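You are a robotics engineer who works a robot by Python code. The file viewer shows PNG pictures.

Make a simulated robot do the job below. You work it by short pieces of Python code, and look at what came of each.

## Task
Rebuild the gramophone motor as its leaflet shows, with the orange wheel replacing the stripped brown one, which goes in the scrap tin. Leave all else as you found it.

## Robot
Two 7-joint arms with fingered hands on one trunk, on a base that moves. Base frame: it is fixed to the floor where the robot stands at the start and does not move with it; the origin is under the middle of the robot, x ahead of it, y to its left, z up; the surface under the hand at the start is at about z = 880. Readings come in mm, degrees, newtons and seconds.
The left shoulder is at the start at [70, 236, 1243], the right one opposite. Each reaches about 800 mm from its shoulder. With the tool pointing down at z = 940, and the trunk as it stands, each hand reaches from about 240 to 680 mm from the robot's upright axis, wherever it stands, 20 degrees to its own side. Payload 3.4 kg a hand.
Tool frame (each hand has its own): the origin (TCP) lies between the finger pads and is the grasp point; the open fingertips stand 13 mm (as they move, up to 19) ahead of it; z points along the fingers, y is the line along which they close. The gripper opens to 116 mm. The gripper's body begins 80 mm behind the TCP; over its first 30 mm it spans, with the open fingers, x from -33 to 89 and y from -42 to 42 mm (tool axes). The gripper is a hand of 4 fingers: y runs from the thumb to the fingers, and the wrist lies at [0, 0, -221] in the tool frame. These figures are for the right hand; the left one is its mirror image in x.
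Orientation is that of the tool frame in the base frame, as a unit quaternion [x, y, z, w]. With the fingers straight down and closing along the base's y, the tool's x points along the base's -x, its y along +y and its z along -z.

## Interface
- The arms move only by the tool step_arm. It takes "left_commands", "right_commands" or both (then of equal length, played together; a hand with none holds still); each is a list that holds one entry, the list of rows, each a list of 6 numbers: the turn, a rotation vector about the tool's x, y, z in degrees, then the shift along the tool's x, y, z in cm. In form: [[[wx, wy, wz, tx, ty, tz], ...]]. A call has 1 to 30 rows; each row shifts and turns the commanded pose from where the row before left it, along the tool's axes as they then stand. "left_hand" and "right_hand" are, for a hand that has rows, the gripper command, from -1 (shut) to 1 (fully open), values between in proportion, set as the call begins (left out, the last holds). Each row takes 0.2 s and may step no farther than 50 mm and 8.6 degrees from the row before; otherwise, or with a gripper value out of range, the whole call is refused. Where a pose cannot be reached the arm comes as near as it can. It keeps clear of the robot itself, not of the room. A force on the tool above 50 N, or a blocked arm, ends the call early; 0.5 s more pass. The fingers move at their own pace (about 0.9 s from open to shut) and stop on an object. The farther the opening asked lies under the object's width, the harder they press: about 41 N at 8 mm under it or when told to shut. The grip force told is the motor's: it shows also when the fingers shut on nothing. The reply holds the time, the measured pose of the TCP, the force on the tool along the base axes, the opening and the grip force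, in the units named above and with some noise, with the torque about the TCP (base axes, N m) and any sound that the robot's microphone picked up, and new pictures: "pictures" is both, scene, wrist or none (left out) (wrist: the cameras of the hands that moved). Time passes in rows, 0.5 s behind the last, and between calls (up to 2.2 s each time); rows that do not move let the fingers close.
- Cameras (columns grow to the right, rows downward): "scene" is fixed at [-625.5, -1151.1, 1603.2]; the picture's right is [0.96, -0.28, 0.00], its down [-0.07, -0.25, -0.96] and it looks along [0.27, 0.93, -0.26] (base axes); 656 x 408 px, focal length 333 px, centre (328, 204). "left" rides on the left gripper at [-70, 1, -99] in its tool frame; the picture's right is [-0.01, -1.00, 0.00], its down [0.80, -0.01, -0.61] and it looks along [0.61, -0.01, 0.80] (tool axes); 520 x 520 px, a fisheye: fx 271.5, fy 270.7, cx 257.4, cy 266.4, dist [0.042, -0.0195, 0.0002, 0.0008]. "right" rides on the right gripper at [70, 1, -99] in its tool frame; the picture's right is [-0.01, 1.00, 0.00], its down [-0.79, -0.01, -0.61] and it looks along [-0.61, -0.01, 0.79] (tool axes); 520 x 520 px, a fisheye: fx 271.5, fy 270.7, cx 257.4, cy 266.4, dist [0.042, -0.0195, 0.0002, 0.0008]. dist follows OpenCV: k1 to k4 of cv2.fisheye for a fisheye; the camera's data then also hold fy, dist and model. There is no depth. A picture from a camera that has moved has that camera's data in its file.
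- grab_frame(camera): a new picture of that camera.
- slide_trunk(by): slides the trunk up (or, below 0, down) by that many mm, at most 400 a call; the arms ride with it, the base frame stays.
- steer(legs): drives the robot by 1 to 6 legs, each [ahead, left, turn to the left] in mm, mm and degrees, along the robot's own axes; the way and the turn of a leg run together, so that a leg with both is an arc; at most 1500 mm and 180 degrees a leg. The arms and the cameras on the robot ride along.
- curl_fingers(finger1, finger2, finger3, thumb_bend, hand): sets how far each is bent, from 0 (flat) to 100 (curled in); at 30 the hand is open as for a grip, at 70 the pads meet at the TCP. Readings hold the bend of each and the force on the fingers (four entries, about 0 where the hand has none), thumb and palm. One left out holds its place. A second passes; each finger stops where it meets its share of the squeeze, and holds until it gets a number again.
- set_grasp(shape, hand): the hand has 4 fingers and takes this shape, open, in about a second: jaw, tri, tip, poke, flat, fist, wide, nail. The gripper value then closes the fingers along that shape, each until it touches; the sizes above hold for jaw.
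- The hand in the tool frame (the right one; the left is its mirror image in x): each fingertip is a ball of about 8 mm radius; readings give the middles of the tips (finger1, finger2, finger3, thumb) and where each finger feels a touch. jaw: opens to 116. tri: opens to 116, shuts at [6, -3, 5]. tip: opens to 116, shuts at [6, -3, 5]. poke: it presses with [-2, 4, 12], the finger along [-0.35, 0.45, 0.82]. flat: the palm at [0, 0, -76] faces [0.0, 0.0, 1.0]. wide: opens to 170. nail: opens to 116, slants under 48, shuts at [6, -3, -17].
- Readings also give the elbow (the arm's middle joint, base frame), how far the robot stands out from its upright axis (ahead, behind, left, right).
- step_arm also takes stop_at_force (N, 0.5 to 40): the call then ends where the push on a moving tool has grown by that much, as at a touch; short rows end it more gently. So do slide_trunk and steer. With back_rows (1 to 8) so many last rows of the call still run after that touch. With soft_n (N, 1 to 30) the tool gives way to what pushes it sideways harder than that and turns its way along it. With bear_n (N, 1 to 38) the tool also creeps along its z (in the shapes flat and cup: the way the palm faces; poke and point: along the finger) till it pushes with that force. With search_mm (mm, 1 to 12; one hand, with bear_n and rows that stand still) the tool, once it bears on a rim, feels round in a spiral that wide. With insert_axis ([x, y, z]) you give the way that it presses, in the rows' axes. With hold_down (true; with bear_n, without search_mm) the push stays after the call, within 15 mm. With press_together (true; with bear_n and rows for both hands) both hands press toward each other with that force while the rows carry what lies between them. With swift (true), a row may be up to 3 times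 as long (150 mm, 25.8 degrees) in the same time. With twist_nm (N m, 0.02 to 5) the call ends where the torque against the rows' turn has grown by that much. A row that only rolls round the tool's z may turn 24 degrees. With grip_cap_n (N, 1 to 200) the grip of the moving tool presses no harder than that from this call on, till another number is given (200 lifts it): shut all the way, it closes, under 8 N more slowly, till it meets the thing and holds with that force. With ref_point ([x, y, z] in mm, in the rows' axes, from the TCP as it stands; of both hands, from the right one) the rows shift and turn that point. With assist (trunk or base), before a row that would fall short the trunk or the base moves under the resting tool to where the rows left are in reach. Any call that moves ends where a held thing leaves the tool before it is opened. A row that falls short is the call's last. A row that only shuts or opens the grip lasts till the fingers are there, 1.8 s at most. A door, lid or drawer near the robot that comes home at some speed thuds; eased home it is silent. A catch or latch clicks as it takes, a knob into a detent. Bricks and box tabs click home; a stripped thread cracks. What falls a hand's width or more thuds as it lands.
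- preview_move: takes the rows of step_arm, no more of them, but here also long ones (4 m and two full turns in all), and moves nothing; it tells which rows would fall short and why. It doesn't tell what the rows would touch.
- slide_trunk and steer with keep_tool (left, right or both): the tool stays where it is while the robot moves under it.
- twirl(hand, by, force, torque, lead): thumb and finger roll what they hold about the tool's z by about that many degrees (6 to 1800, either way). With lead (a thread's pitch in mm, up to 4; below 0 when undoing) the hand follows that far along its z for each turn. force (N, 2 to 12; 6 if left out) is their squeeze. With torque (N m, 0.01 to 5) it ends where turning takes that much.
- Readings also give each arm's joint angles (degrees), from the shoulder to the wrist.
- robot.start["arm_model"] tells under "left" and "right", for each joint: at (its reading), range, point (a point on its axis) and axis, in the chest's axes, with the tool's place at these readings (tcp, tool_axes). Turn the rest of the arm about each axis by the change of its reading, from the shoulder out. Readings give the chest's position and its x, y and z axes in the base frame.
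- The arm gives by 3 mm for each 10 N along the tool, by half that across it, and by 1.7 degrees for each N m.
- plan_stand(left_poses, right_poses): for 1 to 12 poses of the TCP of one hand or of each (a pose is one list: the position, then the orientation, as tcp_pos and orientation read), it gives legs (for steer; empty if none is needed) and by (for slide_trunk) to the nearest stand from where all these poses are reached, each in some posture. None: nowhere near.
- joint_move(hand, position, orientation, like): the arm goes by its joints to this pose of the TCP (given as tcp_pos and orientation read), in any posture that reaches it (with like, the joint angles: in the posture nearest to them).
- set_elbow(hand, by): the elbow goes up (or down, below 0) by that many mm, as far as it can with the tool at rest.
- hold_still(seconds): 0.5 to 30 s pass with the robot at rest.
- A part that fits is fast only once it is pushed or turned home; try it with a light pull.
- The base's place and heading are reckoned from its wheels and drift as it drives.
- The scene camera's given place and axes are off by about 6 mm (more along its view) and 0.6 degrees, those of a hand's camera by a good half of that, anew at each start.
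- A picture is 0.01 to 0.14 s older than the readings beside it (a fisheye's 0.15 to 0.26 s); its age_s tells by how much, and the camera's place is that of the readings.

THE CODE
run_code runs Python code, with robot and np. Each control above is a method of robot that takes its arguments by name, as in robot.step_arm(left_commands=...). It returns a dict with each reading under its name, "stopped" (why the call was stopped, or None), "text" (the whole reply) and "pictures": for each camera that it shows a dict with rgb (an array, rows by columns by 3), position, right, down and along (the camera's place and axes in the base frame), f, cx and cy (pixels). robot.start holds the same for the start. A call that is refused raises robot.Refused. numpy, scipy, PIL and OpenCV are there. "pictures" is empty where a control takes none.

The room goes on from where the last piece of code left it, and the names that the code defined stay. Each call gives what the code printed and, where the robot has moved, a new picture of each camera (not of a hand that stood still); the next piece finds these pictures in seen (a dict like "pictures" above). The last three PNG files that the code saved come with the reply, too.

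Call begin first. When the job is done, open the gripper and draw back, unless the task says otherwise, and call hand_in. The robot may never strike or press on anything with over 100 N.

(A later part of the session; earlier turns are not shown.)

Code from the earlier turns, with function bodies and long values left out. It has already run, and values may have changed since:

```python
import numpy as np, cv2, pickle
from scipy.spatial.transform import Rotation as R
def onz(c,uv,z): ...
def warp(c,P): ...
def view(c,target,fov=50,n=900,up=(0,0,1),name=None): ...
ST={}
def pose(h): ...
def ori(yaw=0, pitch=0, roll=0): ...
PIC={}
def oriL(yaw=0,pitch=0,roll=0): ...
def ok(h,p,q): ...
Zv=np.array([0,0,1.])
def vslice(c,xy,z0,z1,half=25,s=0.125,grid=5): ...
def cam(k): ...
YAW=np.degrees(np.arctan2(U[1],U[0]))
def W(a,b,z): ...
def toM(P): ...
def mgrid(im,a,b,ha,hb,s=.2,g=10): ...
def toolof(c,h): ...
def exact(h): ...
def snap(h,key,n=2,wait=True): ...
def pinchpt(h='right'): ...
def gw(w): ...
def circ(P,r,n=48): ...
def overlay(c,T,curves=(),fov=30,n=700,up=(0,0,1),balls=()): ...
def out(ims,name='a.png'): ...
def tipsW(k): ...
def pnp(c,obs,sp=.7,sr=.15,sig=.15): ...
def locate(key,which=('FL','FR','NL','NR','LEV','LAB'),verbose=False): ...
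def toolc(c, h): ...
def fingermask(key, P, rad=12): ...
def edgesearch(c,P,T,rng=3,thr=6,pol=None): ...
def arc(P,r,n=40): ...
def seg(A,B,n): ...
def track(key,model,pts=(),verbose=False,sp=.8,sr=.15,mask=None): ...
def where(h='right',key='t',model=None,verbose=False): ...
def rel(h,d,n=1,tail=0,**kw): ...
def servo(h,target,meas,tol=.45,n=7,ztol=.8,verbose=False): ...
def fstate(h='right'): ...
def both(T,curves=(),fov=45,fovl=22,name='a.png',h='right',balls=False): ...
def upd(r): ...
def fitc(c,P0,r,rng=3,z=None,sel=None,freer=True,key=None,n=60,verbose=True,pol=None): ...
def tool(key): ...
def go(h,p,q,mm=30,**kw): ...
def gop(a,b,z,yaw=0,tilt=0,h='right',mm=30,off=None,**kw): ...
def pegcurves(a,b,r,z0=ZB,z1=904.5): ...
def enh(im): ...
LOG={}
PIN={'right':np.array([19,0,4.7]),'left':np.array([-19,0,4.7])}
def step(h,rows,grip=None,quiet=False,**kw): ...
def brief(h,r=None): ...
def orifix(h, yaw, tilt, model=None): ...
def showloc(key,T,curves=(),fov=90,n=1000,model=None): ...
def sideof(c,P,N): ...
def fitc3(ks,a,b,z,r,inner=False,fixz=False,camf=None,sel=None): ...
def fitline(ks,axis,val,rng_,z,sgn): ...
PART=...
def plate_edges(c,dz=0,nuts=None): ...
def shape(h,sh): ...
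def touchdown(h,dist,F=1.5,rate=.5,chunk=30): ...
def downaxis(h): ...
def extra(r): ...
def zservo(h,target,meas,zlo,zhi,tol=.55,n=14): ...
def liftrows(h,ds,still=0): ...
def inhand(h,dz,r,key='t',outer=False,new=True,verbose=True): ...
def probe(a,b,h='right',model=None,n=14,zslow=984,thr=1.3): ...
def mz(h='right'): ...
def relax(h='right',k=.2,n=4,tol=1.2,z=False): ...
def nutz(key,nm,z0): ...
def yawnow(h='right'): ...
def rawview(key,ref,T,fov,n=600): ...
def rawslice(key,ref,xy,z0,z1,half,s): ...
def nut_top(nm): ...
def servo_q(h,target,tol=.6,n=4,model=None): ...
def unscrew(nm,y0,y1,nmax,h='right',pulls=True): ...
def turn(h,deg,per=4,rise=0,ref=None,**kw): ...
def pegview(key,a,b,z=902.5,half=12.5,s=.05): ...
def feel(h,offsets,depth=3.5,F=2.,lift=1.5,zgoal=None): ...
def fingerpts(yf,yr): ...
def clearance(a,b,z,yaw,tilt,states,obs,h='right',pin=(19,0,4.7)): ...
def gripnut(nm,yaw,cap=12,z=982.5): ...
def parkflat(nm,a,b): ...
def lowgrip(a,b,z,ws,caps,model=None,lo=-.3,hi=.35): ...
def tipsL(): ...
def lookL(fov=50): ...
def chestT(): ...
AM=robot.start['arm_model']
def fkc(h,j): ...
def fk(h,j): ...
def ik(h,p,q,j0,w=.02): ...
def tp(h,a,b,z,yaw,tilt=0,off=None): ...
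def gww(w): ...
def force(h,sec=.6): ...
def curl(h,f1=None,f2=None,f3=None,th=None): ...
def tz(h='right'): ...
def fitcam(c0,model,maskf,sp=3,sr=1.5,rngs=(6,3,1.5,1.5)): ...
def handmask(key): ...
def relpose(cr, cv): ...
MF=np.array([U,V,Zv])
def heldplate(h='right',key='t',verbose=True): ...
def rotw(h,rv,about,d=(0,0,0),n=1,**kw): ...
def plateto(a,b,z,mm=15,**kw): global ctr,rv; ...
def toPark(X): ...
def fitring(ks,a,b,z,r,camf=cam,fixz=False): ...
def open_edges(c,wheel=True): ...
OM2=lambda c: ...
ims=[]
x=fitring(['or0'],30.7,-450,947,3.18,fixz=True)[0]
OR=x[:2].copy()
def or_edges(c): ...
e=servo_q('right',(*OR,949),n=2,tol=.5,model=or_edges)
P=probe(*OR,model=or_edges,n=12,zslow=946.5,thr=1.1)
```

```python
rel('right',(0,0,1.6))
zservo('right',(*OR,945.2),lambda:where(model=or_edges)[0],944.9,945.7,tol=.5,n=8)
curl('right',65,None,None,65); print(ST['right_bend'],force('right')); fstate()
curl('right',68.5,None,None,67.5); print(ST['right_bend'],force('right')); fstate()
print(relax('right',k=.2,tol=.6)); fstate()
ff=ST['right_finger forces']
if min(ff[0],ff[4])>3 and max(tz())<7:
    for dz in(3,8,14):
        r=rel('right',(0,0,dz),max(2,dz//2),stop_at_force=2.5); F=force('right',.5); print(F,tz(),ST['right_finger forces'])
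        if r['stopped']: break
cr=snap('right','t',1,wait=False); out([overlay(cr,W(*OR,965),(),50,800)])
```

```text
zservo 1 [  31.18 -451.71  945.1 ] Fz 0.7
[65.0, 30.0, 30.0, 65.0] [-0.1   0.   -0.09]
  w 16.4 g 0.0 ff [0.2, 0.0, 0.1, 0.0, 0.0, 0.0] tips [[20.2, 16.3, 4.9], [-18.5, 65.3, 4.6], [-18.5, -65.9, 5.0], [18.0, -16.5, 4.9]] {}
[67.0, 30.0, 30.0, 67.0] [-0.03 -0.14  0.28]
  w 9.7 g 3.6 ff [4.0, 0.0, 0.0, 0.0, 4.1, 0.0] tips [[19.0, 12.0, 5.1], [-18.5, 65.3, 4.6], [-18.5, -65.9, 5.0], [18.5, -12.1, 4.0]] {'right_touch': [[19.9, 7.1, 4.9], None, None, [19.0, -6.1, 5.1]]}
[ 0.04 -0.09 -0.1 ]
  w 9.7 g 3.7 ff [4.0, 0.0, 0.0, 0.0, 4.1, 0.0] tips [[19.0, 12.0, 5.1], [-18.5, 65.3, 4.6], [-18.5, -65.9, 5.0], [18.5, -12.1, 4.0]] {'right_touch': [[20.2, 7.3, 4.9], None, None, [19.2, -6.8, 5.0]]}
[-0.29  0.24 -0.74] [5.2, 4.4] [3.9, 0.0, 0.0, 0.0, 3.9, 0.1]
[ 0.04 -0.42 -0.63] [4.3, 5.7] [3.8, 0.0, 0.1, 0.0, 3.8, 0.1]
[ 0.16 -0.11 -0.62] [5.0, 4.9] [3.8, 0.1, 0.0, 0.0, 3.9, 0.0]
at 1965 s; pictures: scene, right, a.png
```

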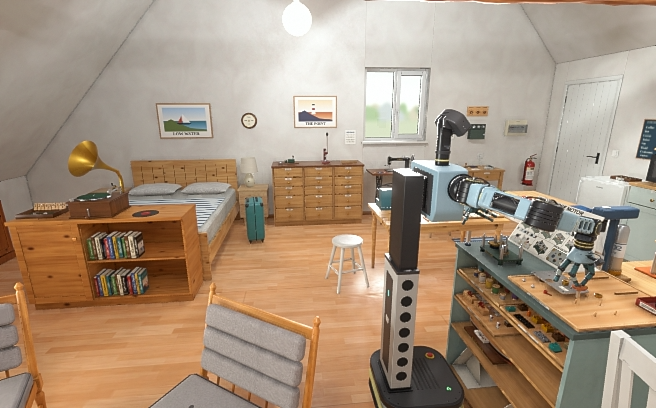

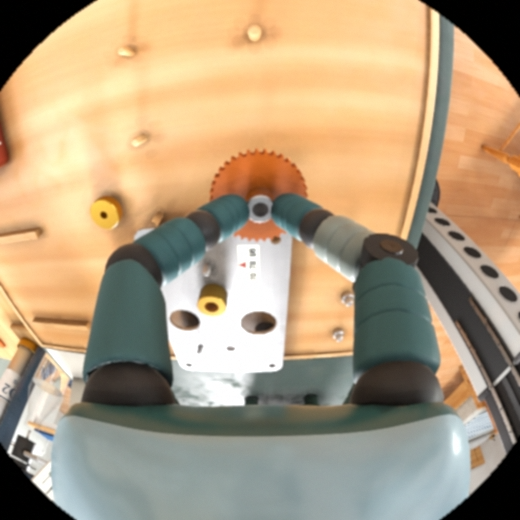

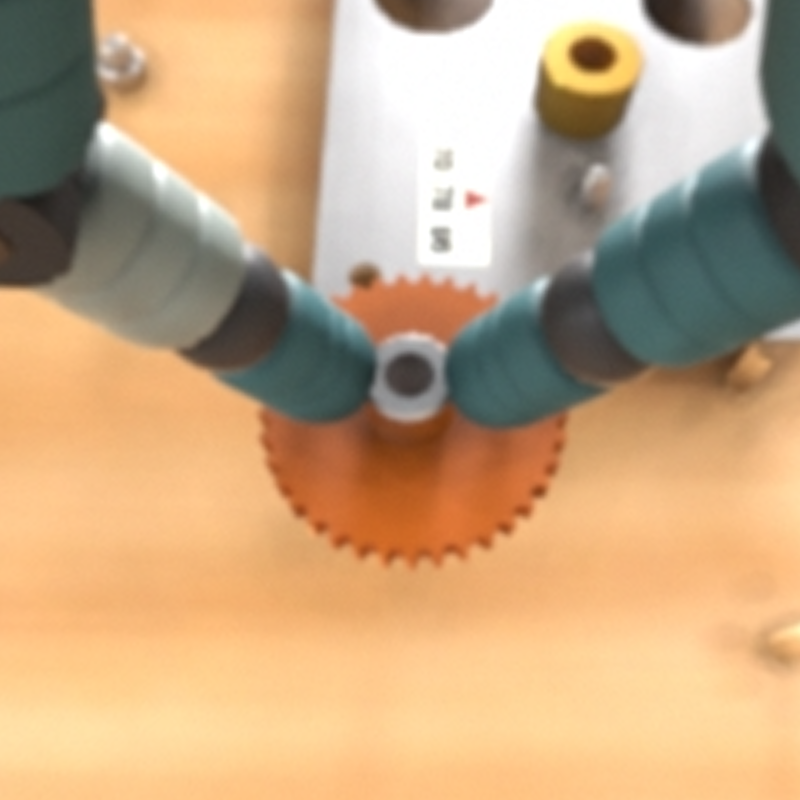

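```python
curl('right',69.3,None,None,68.5); fstate()
r=rel('right',(0,0,35),7,stop_at_force=2.5); print(r['stopped'])
gop(20,-400,1085,90,0,mm=20); gop(-25,-100,1085,90,0,mm=25); gop(-45,40,1085,90,0,mm=20); print(tz(),ST['right_joint angles'])
gop(-45,40,1062,90,0,mm=10)
ims=[]
for y in(90,170):
    if y!=90: turn('right',y-yawnow(),6,world=True)
    cl=snap('left','ow%d'%y,2); Pp=pinchpt(); PIC['ow%d'%y]['rp']=exact('right'); print(Pp)
    ims.append(vslice(cl,W(*Pp)[:2],Pp[2]-64,Pp[2]+10,half=30,s=.1,grid=10))
out(ims)
```

```text
w 8.5 g 5.2 ff [5.6, 0.0, 0.0, 0.0, 5.5, 0.0] tips [[19.1, 13.2, 5.9], [-18.5, 65.3, 4.6], [-18.5, -65.9, 5.0], [18.8, -11.0, 4.3]] {'right_touch': [[18.9, 6.7, 6.3], None, None, [18.4, -4.3, 5.4]]}
None
[5.7, 6.2] [93.6, -3.3, -92.2, 84.3, -86.2, 88.0, 88.6]
[ -40.69   40.77 1063.15]
[ -42.     40.51 1062.62]
at 1981 s; pictures: scene, right, a.png
```

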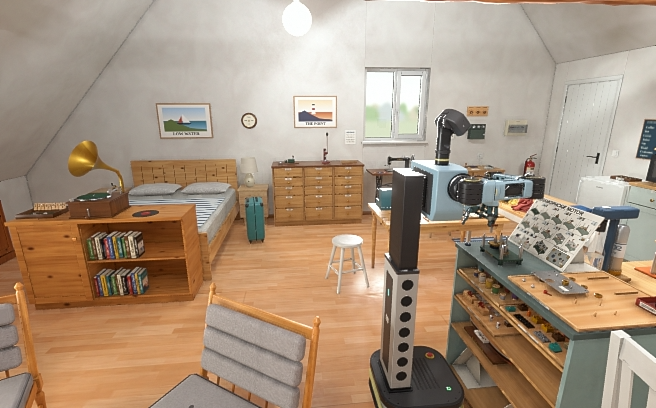

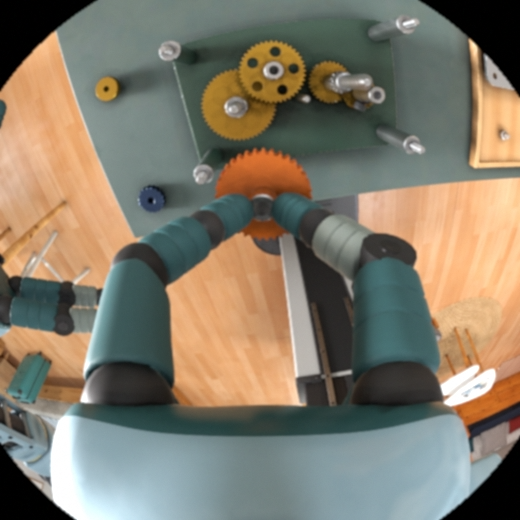

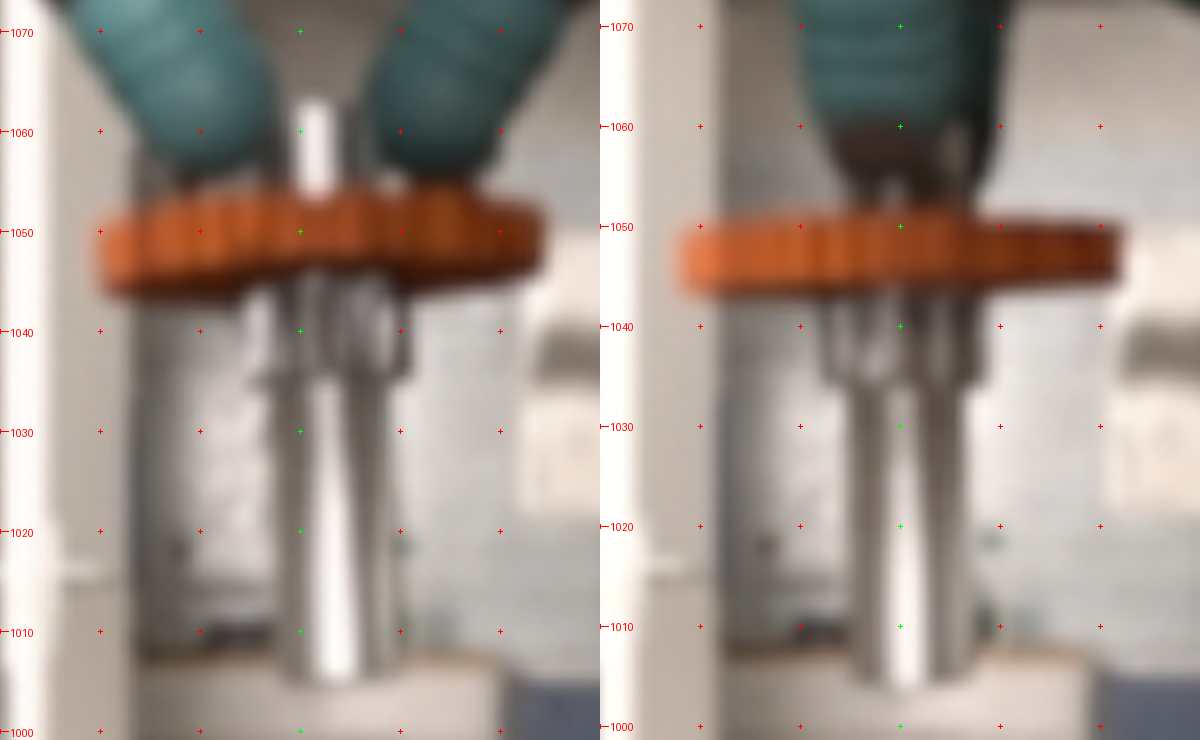

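```python
print(tz()); turn('right',90-yawnow(),7,world=True)
QW=R.from_rotvec(np.radians([-.6,-2.3,0])@MF)*ori(YAW+90,0)
def gow(a,b,z,mm=15,**kw): return go('right',W(a,b,z)-QW.apply(PIN['right']),QW,mm,**kw)
gow(*PART['wheel'],1058)
def wheelpos(key='t'):
    snap('right',key,1); c0=cam(key); p,q=tool(key); Dc=p+q.apply(PIN['right'])+[0,0,-12]
    def mk(P):
        C=c0['position']; X=C+(P-C)*((Dc[2]-C[2])/(P[:,2]-C[2]))[:,None]; return np.hypot(*(X-Dc)[:,:2].T)>26
    c=track(key,OM2,mask=mk); p,q=toolc(c,'right'); Pc=p+q.apply(PIN['right'])
    Ph,rh=fitc(c,Pc+[0,0,1],3.18,verbose=False,rng=4); return toM(Ph)-[0,0,1]
P=wheelpos(); print(P,tz())
d=np.array([*PART['wheel'],1030])-P; rel('right',d,4,stop_at_force=2)
e=servo('right',(*PART['wheel'],1022),wheelpos,tol=.5,n=3,ztol=1.5); print(tz(),force('right',.5))
cl=snap('left','tl',1,wait=False)
out([showloc('t',W(*PART['wheel'],990),fov=70,n=800,model=OM2),overlay(cl,W(*PART['wheel'],975),[seg(W(*PART['wheel'],940),W(*PART['wheel'],1020),17)[0]],22,800)])
```

```text
[6.1, 7.4]
[  -9.16   -1.14 1058.77] [7.4, 8.2]
  STOP: stopped in row 4 (right hand): the held thing left the tool; the commanded pose is now the measured one
servo right 3 err [ 0.36 -0.57  0.9 ]
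[] [ 0.05 -0.2   0.37]
at 1992 s; pictures: scene, right, a.png
```

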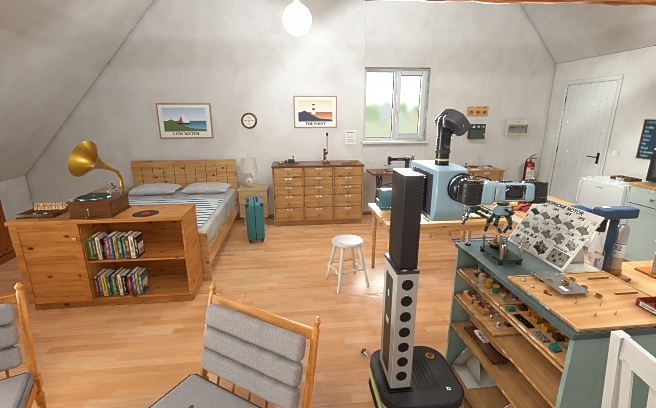

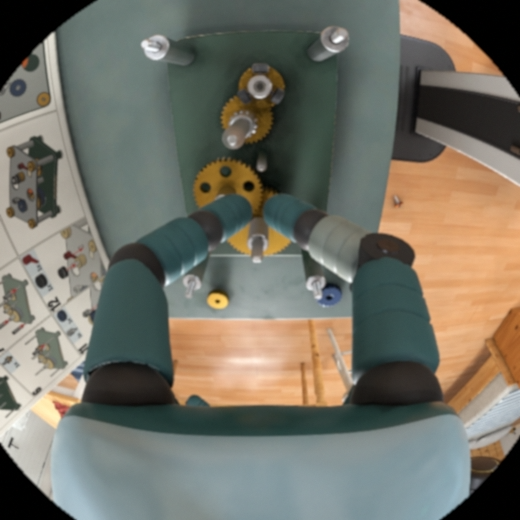

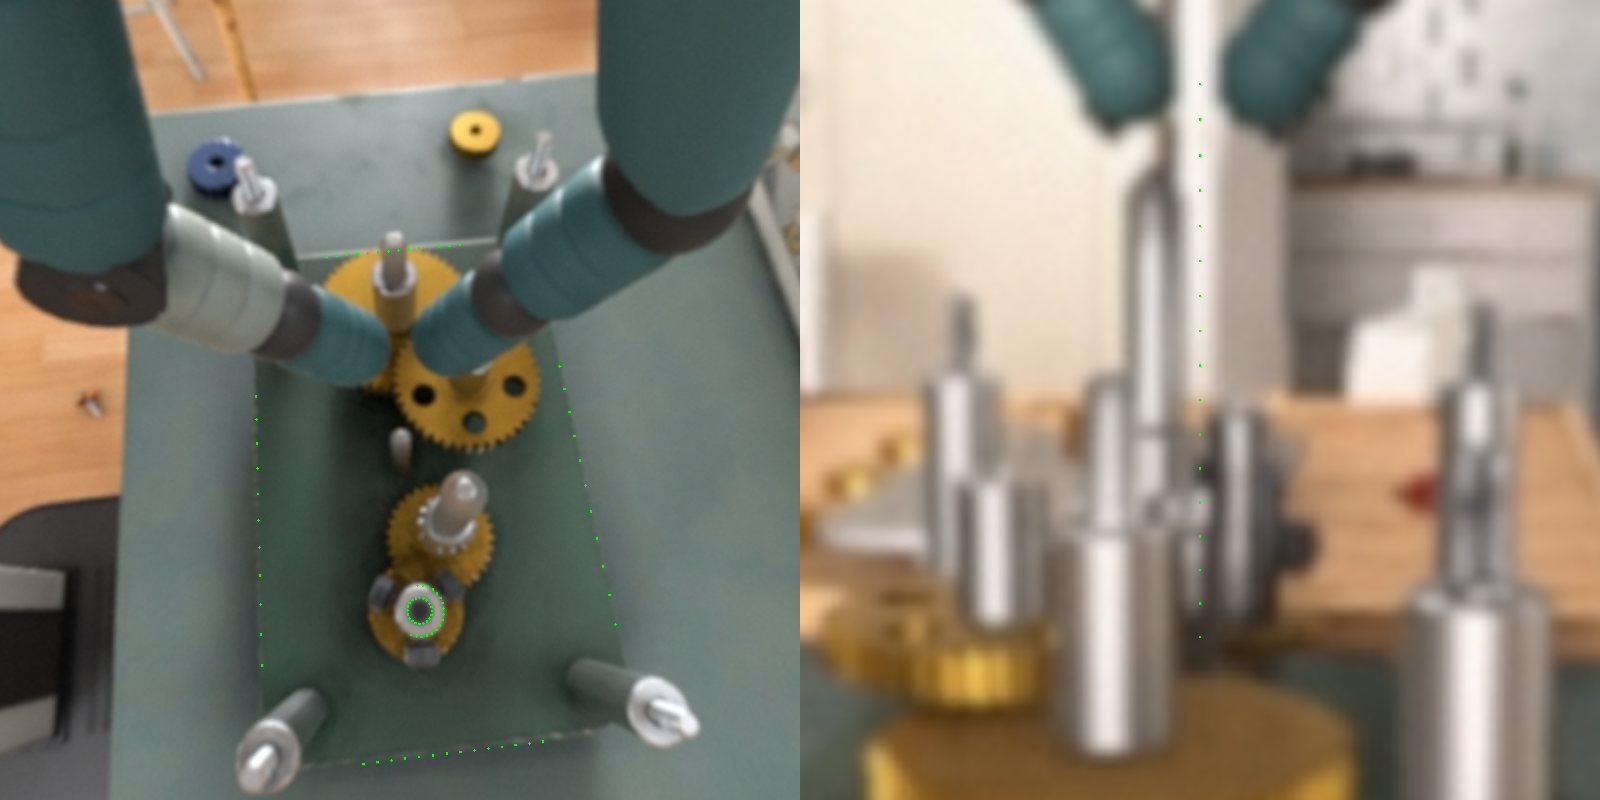

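```python
print(ST['trunk travel left (down, up)'],ST['robot x, y, heading'],ST['stands out'],ST.get('heard'))
rel('right',(0,0,50),3)
sc=robot.grab_frame(camera='scene')['pictures']['scene']; cr=snap('right','floor0',3)
Pf=onz(sc,np.array([[364.,352]]),15)[0]; print('scene',Pf,toM(Pf))
out([view(sc,Pf,14,700)['rgb'],overlay(cr,Pf,[circ(Pf,100)],30,700)])
```

```text
[-810.0, 130.0] [210.7, 155.4, -10.2] [515.0, 263.0, 524.0, 294.0] thud, thud
scene [151.15 649.26  15.  ] [-589.24  409.02   15.  ]
at 1994 s; pictures: scene, right, a.png
```

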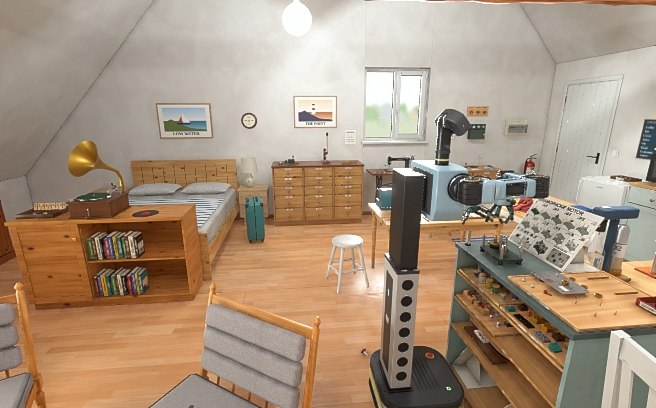

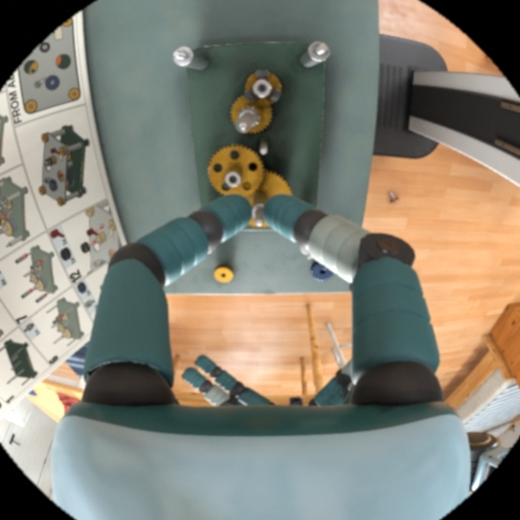

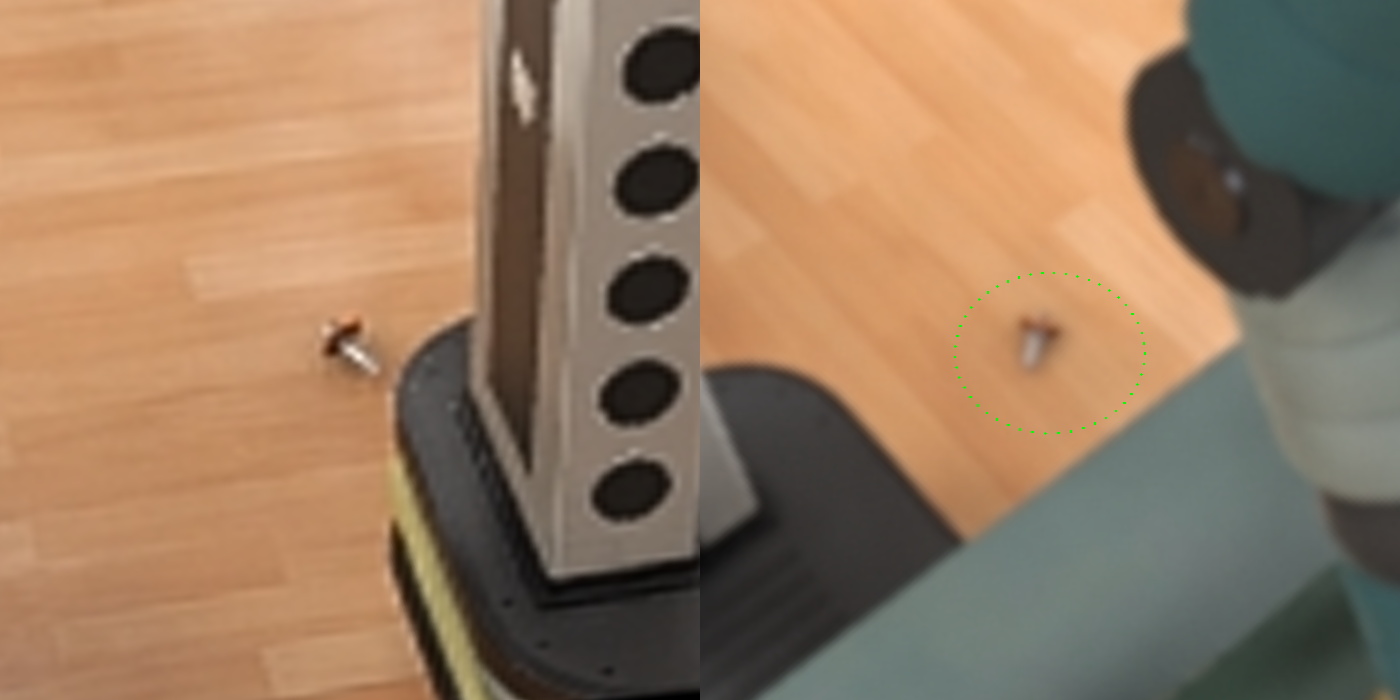

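```python
BX=np.array([210.7,155.4,0]); HD=-10.2
UA=np.array([np.cos(np.radians(HD)),np.sin(np.radians(HD)),0]); UL=np.array([-UA[1],UA[0],0])
def RB(f,l,z): return BX+f*UA+l*UL+z*Zv
def toR(P): d=np.asarray(P)-BX; return np.stack([d@UA,d@UL,d@Zv],-1)
shape('right','jaw'); PIN['right']=np.array([19,0,4.7]); step('right',[[0]*6],grip=gw(40),quiet=True)
gop(-30,-200,1090,45,0); gop(-100,-450,1080,0,0)
q=ori(HD-20,0)
for f,l,z in[(230,-520,1060),(120,-560,1020)]:
    if ok('right',RB(f,l,z),q): go('right',RB(f,l,z),q,mm=25)
    print(ST['right_joint angles'],toR(ST['right_elbow']).round())
cr=snap('right','floorR',2)
def rortho(c,f,l,z,hf,hl,s,g=100):
    A=f+np.arange(hf,-hf,-s);B=l+np.arange(hl,-hl,-s)
    return mgrid(warp(c,BX+A[:,None,None]*UA+B[None,:,None]*UL+z*Zv),f,l,hf,hl,s,g)
sc=robot.grab_frame(camera='scene')['pictures']['scene']
out([rortho(cr,100,-500,0,800,800,2),rortho(sc,0,0,0,800,1000,2)])
```

```text
[94.7, 127.9, -97.2, 122.7, -94.2, 88.8, 105.1] [ -69. -465. 1291.]
[87.7, 146.6, -101.3, 120.7, -95.1, 78.1, 84.4] [-137. -408. 1308.]
at 2007 s; pictures: scene, right, a.png
```

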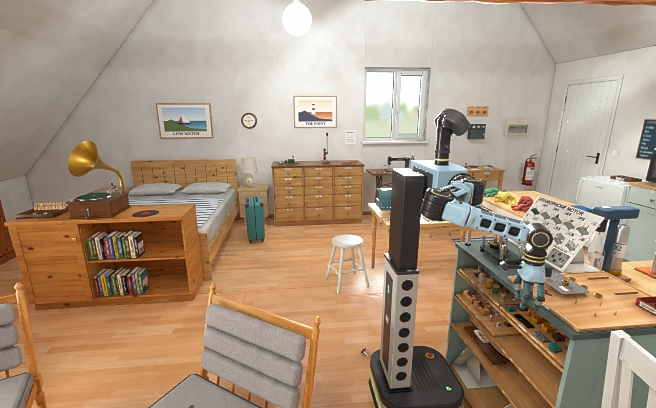

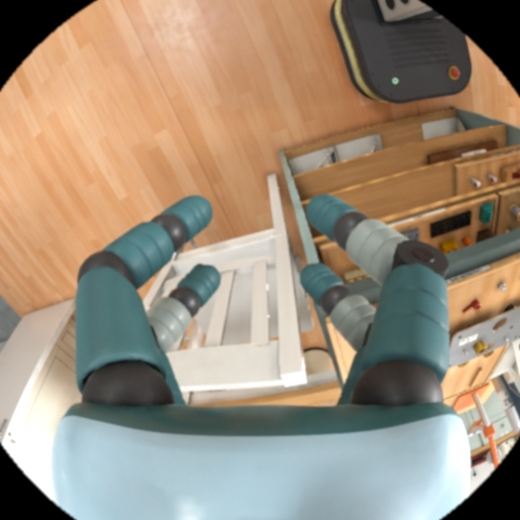

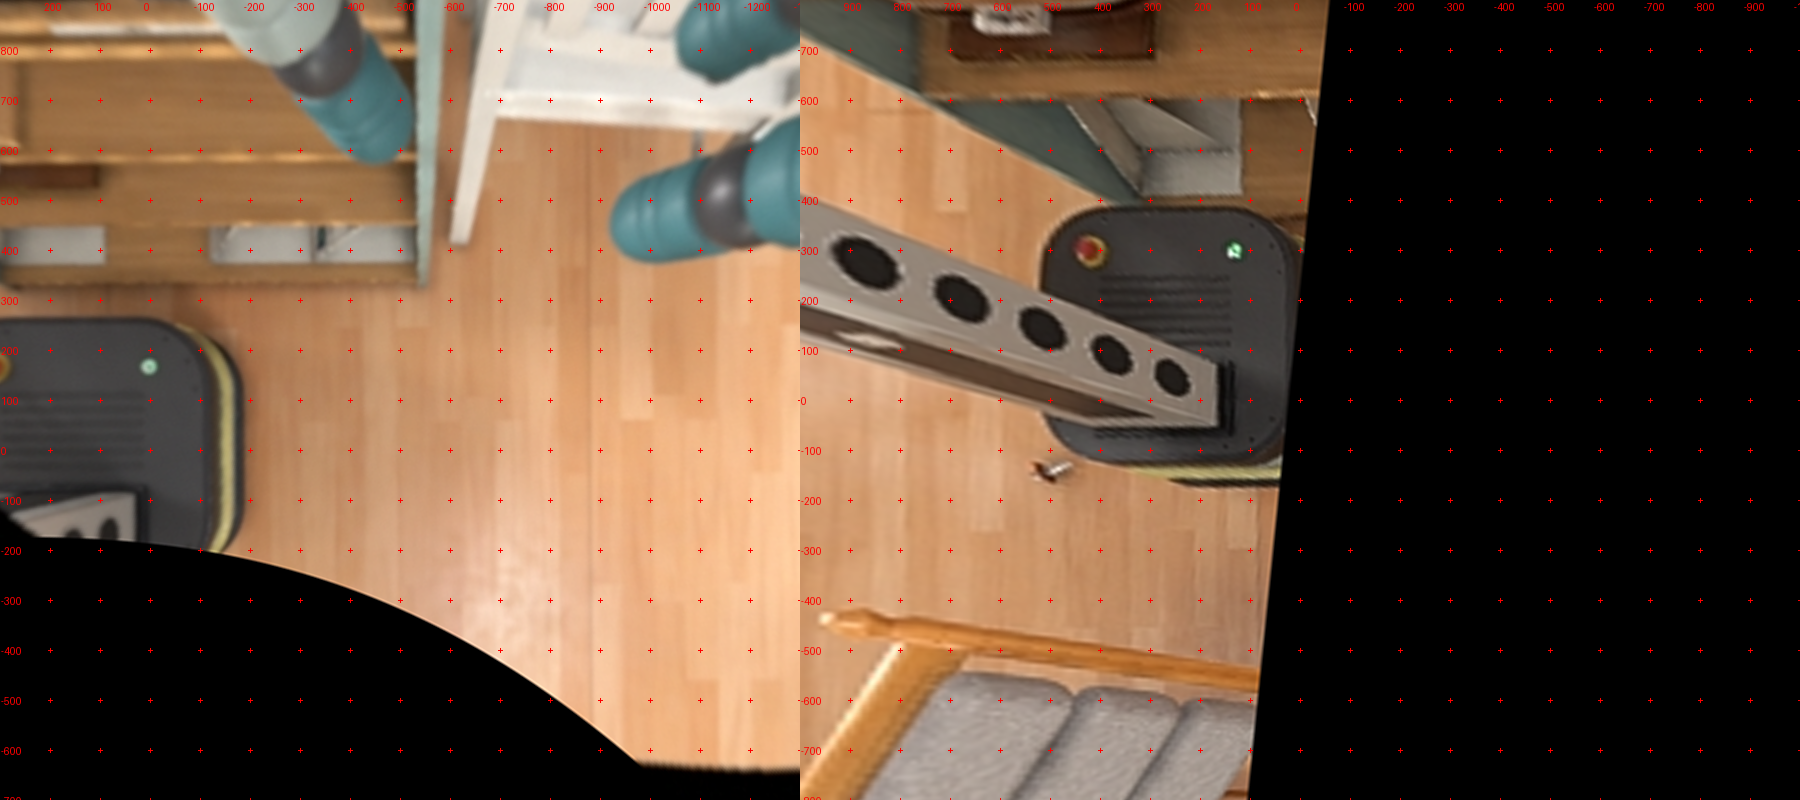

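```python
def fingerpts(yf,yr):
    P=[]
    for x,y in((19,yf),(-19,yr)):
        ky=np.interp(y,[8,15,28.5,45,66,92],[44,47,51.5,57,58,61]); kz=np.interp(y,[8,15,28.5,45,66,92],[-37,-39,-42,-45,-46,-50]); tz_=np.interp(y,[66,80,92],[4.7,-2,-11])
        for sg in(1,-1):
            T=np.array([x,sg*y,tz_]); K=np.array([x,sg*ky,kz]); B=np.array([x,sg*27,-82])
            for s_ in np.linspace(0,1,14): P.append([*(T+(K-T)*s_),8+1.4*s_])
            for s_ in np.linspace(0,1,6): P.append([*(K+(B-K)*s_),11])
            for dx in(-4,4): P.append([x+dx,sg*(y+2.9),tz_+7.4,1.2])
    for x in(33,60,89):
        for y in np.linspace(-42,42,7):
            for z in(-80,-110): P.append([x,y,z,0])
    return np.array(P)
OBI={'spindle':(3,-31.1,5.2,1008.5),'spin2':(3,-31.1,9,957),'spin3':(3,-31.1,6.5,968),'arbor':(-4,47.6,3.6,986),'arbor2':(-4,47.6,6.5,968),'barrel':(-4,47.6,32,941),'w2':(16.85,18.6,6.4,968),'w2d':(16.85,18.6,23.5,948),'gov':(-7.9,-52.4,6.4,968),'gov2':(-7.9,-52.4,15,957),'base':(0,0,66,909)}
for n_,(a,b) in dict(NL=(-47.9,83),NR=(-47.9,-83),FL=(47.9,83),FR=(47.9,-83)).items(): OBI['sp'+n_]=(a,b,7,969); OBI['st'+n_]=(a,b,3,984.3)
for yr in(14,30,66,85):
    print(yr,[(y,)+tuple(map(str,clearance(*PART['wheel'],961,y,68,[(12.5,yr),(20,yr)],OBI))) for y in(-40,-30,-20,-10,0,10)])
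shape('left','jaw'); step('left',[[0]*6],grip=gw(30),quiet=True)
for s in[(-40,110,1030,-55,62),(-30,20,1030,-30,68),(-7.6,-1.8,1030,-20,68),(-7.6,-1.8,961,-20,68),(-7.6,-1.8,961,-10,68),(-7.6,-1.8,961,0,68)]:
    print(s,ok('left',*tp('left',*s)))
```

```text
14 [(-40, '-9.1', 'arbor'), (-30, '-5.4', 'arbor2'), (-20, '-1.8', 'spindle'), (-10, '-2.4', 'spindle'), (0, '-3.9', 'spindle'), (10, '-6.1', 'spindle')]
30 [(-40, '-9.1', 'arbor'), (-30, '-5.4', 'arbor2'), (-20, '-4.8', 'spindle'), (-10, '-8.0', 'spindle'), (0, '-8.2', 'spindle'), (10, '-8.3', 'spindle')]
66 [(-40, '-9.1', 'arbor'), (-30, '-5.4', 'arbor2'), (-20, '0.1', 'arbor2'), (-10, '0.6', 'spin3'), (0, '-1.5', 'spin2'), (10, '-3.0', 'spin2')]
85 [(-40, '-9.1', 'arbor'), (-30, '-5.4', 'arbor2'), (-20, '0.1', 'arbor2'), (-10, '0.6', 'spin3'), (0, '-1.5', 'spin2'), (10, '-3.0', 'spin2')]
(-40, 110, 1030, -55, 62) True
(-30, 20, 1030, -30, 68) True
(-7.6, -1.8, 1030, -20, 68) True
(-7.6, -1.8, 961, -20, 68) True
(-7.6, -1.8, 961, -10, 68) True
left hand would fall short: row 9 (row 9: the arm would meet the robot's body; short by 10.0 mm and 4.0 degrees; another posture of the arm reaches the last pose; with assist the robot looks for a pla
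(-7.6, -1.8, 961, 0, 68) False
at 2010 s; pictures: scene, left
```

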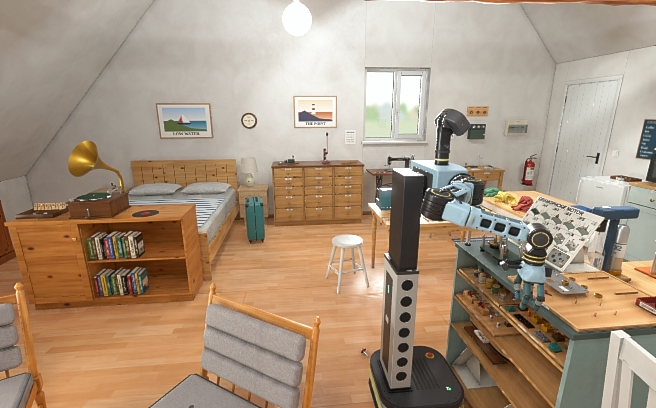

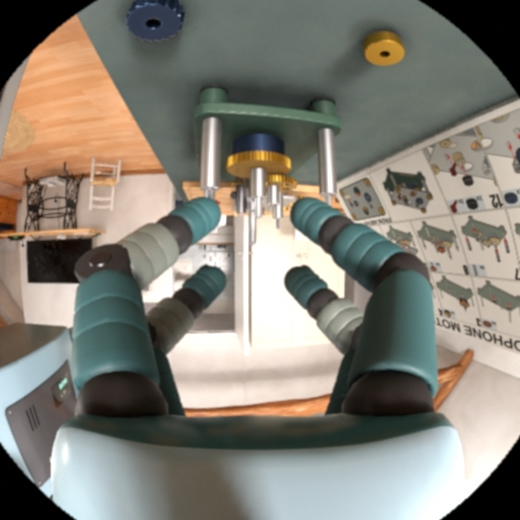

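```python
print([(z,y,)+tuple(map(str,clearance(*PART['wheel'],z,y,68,[(12.5,70),(17.5,70)],OBI))) for z in(962,966) for y in(-20,-16,-12)])
PW=RB(-140,500,15); C0=list(ST['chest position'])
rng=np.random.default_rng(0); rg=np.array(AM['left']['range'])
for dz in(-600,-700,-780):
    ST['chest position']=[C0[0],C0[1],C0[2]+dz]
    for y in(80,110):
        q=oriL(HD+y,0); p=PW-q.apply([-19,0,4.7]); sol=[]
        for i in range(14):
            j,e=ik('left',p,q,rng.uniform(rg[:,0]*.7,rg[:,1]*.7),w=.003)
            if e<1: sol.append((np.minimum(j-rg[:,0],rg[:,1]-j).min(),j,toR(fk('left',j)[2][3]).round()))
        sol.sort(key=lambda s:-s[0]); print(dz,y,len(sol)); [print('   ',s) for s in sol[:3]]
ST['chest position']=C0
```

```text
[(962, -20, '1.5', 'arbor2'), (962, -16, '3.4', 'spin3'), (962, -12, '2.4', 'spin3'), (966, -20, '2.9', 'w2'), (966, -16, '3.4', 'spin3'), (966, -12, '2.4', 'spin3')]
-600 80 13
    (np.float64(15.0), array([ -20.,   37., -112.,   17.,   73.,   34.,   31.]), array([-22., 382., 488.]))
    (np.float64(15.0), array([ -18.,   22.,  126.,   17.,    3.,  -45., -136.]), array([-23., 363., 477.]))
    (np.float64(15.0), array([-34.,  29.,   5.,  17., -57.,  32.,  55.]), array([-41., 373., 491.]))
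-600 110 0
-700 80 7
    (np.float64(21.0), array([-45.,  -1.,  68.,  71.,  48., -61., -99.]), array([-117.,  260.,  403.]))
    (np.float64(2.0), array([-27.,  72., -93.,  71., -90., -30., 170.]), array([ 16., 490., 506.]))
    (np.float64(1.0), array([  -6.,   69., -122.,   71.,  -81.,  -37.,  171.]), array([ 40., 486., 486.]))
-700 110 12
    (np.float64(43.0), array([ -23.,   70., -101.,   70.,   93.,   33.,   21.]), array([ 16., 486., 497.]))
    (np.float64(38.0), array([ -17.,   70., -109.,   70.,   95.,   35.,   21.]), array([ 24., 487., 494.]))
    (np.float64(31.0), array([ -12.,   69., -116.,   70.,   98.,   37.,   22.]), array([ 30., 485., 488.]))
-780 80 9
    (np.float64(35.0), array([-31.,  87., -96.,  90.,  95.,  36., -16.]), array([ 43., 511., 490.]))
    (np.float64(24.0), array([  -5.,   86., -123.,   90.,   97.,   38.,  -16.]), array([ 48., 510., 483.]))
    (np.float64(20.0), array([109.,  94., 127.,  90.,  93.,  34., -17.]), array([ 33., 510., 495.]))
-780 110 12
    (np.float64(35.0), array([-31.,  85., -96.,  89.,  95.,  38.,  14.]), array([ 38., 509., 482.]))
    (np.float64(30.0), array([ -12.,   85., -117.,   89.,   97.,   39.,   14.]), array([ 45., 509., 479.]))
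    (np.float64(16.0), array([-50.,  85., -76.,  89.,  94.,  36.,  14.]), array([ 33., 509., 486.]))
at 2010 s; pictures: none, as the robot has not moved
```

```python
p0,q0=pose('left'); print(toR(p0))
for P in(RB(400,420,1050),RB(300,600,1020)):
    if ok('left',P,q0): go('left',P,q0,mm=25)
print(ST['left_joint angles'],toR(pose('left')[0]))
q=oriL(HD+100,0); p=RB(-140,500,880)-q.apply([-19,0,4.7]); j,e=ik('left',p,q,np.array([-20,90,-105,100,95,38,5.])); print(j,e)
if toR(pose('left')[0])[1]>550:
    r=upd(robot.joint_move(hand='left',position=[float(x) for x in p],orientation=[float(x) for x in q.as_quat()],like=[float(x) for x in j])); print(r['stopped'],ST['left_joint angles'],toR(ST['left_elbow']),ST['stands out'])
cl=snap('left','floorL',2)
out([rortho(cl,0,600,0,700,700,1.75),overlay(cl,RB(-140,500,10),(),20,800)])
```

```text
[ 410.74  227.33 1018.3 ]
left hand would fall short: row 4 (row 4: joint 6, 7 at its end (1 is at the shoulder); short by 46.0 mm and 0.0 degrees; another posture of the arm reaches the last pose; with assist the robot looks 
left hand would fall short: row 3, 4, 5, 6, 7 (row 3: joint 7 at its end (1 is at the shoulder); short by 43.0 mm and 0.0 degrees; no clear posture reaches the last pose from here; it does with the ba
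[-6.3, 51.3, 1.2, 108.2, 102.9, -75.6, -162.0] [ 410.74  227.33 1018.3 ]
[ -24.  100. -110.  103.   91.   43.    4.] 0.0
at 2010 s; pictures: scene, a.png
```

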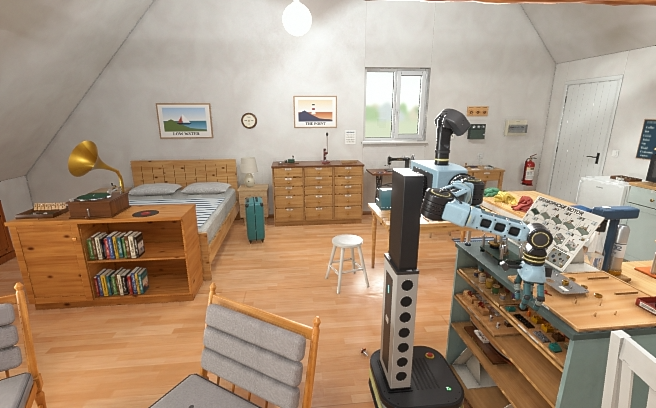

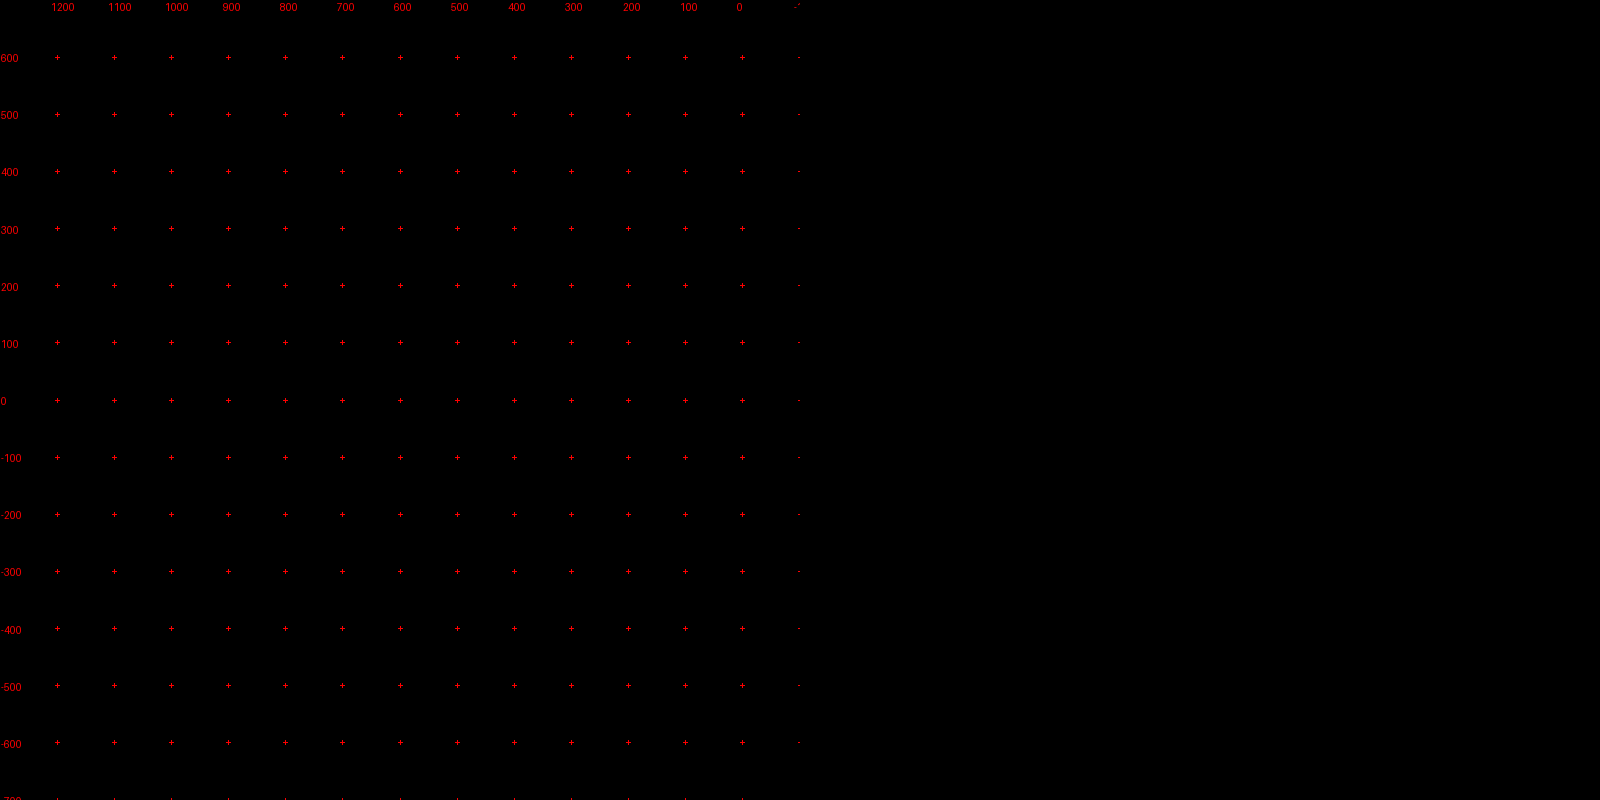

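```python
for P,y,t in((RB(440,360,1050),-45,45),(RB(400,520,1030),0,35),(RB(280,660,1000),40,25)):
    q=oriL(HD+y,t)
    if not ok('left',P,q): break
    go('left',P,q,mm=25); print(ST['left_joint angles'],toR(pose('left')[0]).round())
q=oriL(HD+100,0); p=RB(-140,500,880)-q.apply([-19,0,4.7]); j,e=ik('left',p,q,np.array([-20,90,-105,100,95,38,5.])); print(j,e)
if toR(pose('left')[0])[1]>600:
    cl=snap('left','floorL0',1); out([cl['rgb']],'b.png')
    r=upd(robot.joint_move(hand='left',position=[float(x) for x in p],orientation=[float(x) for x in q.as_quat()],like=[float(x) for x in j])); print(r['stopped'],ST['left_joint angles'],toR(ST['left_elbow']),ST['stands out'])
    cl=snap('left','floorL',2)
    out([rortho(cl,0,600,0,700,700,1.75),overlay(cl,RB(-140,500,10),(),20,800)])
```

```text
[-26.3, 54.5, 29.9, 114.8, 90.4, -67.5, -133.6] [ 440.  363. 1052.]
[-38.9, 46.3, 47.3, 115.7, 65.6, -68.3, -99.3] [ 397.  521. 1029.]
[-44.0, 41.3, 59.0, 105.4, 53.2, -76.5, -77.1] [279. 660. 999.]
[ -24.  100. -110.  104.   91.   43.    3.] 0.0
None [-45.2, 96.1, -89.8, 100.8, 95.0, 45.3, 2.8] [  74.16  516.19 1321.2 ] [263.0, 263.0, 577.0, 633.0]
at 2022 s; pictures: scene, left, b.png, a.png
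```

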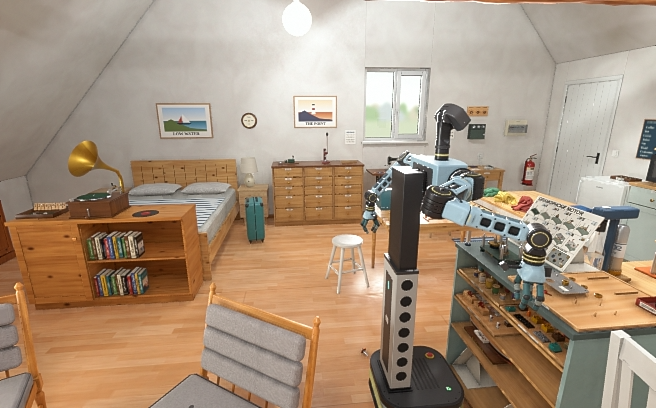

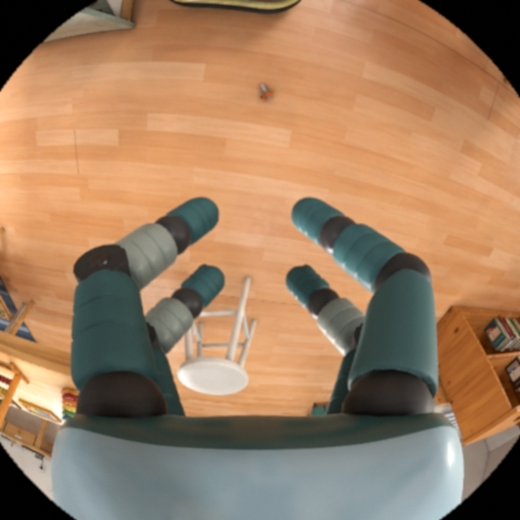

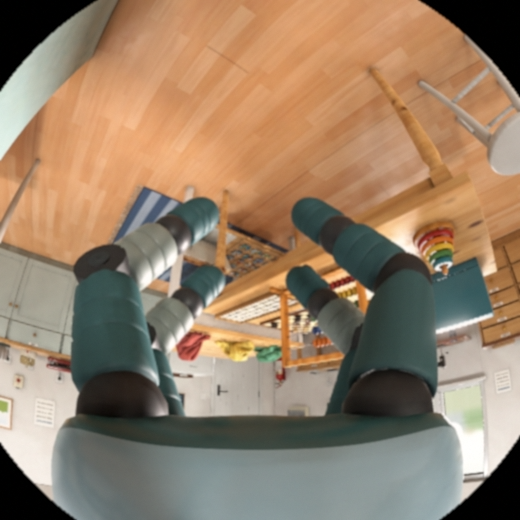

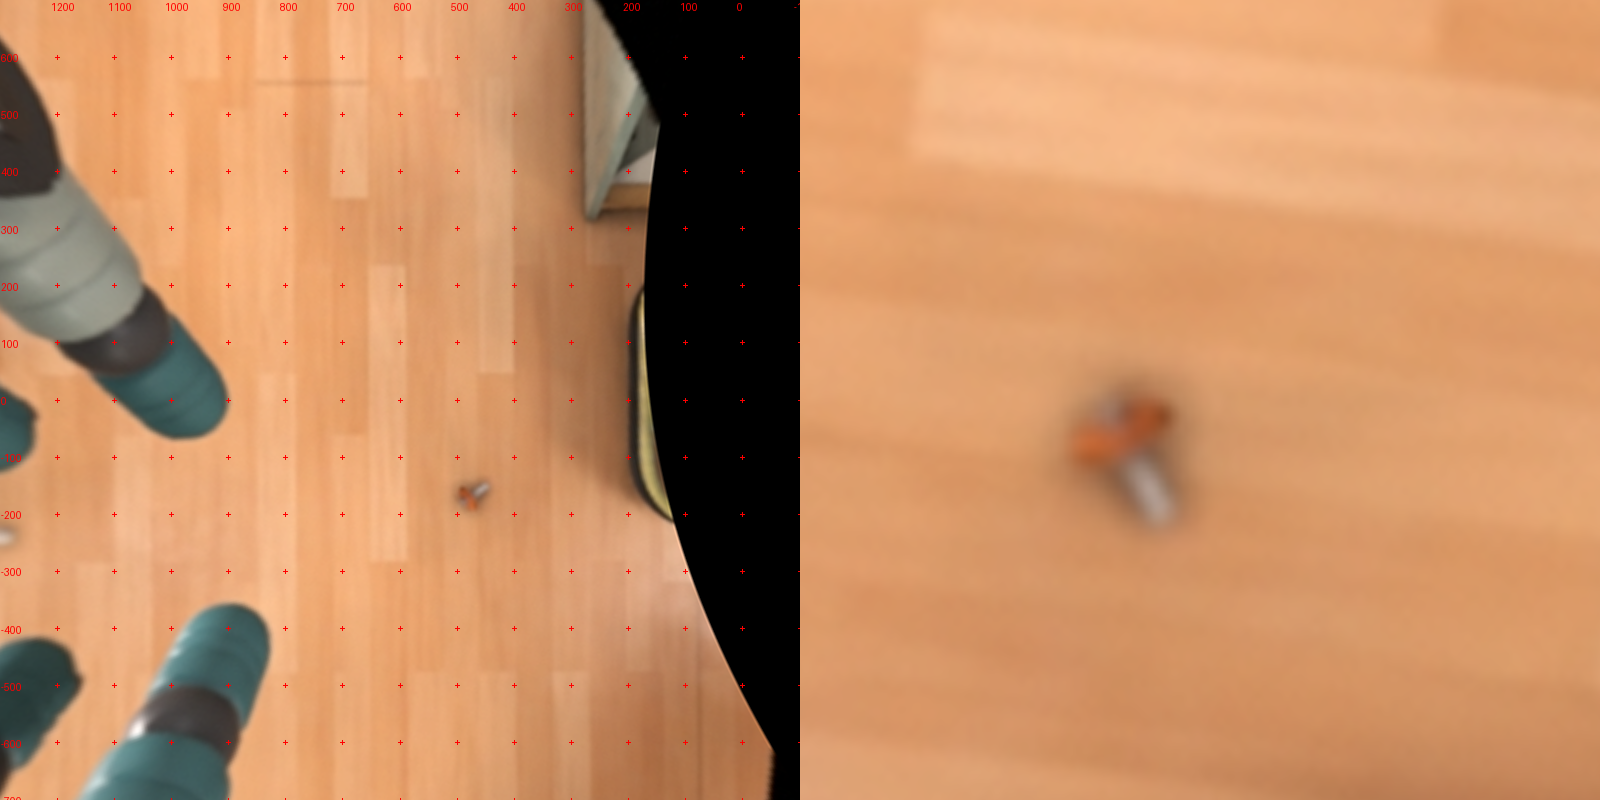

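```python
LOG['chest_work']=list(ST['chest position']); LOG['trunk_work']=list(ST['trunk travel left (down, up)'])
for by in(-400,-350):
    r=upd(robot.slide_trunk(by=by)); print(r['stopped'],ST['trunk travel left (down, up)'],toR(pose('left')[0]),toR(pose('right')[0]),ST['robot x, y, heading'])
    if r['stopped']: break
q=oriL(HD+122,0); p=RB(-160,465,110)-q.apply([-19,0,4.7])
if ok('left',p,q): go('left',p,q,mm=15)
print(ST['left_joint angles'])
cl=snap('left','fl1',2); out([rortho(cl,-160,465,14,50,50,.125,10)])
```

```text
None [-432.0, 508.0] [-143.41  518.09  484.6 ] [ 117.66 -558.49  621.9 ] [210.7, 155.4, -10.2]
None [-82.0, 858.0] [-143.1   519.16  135.2 ] [ 118.94 -561.1   272.  ] [210.7, 155.4, -10.2]
[-44.4, 88.6, -90.9, 99.6, 100.6, 46.2, 16.6]
at 2034 s; pictures: scene, right, left, a.png
```

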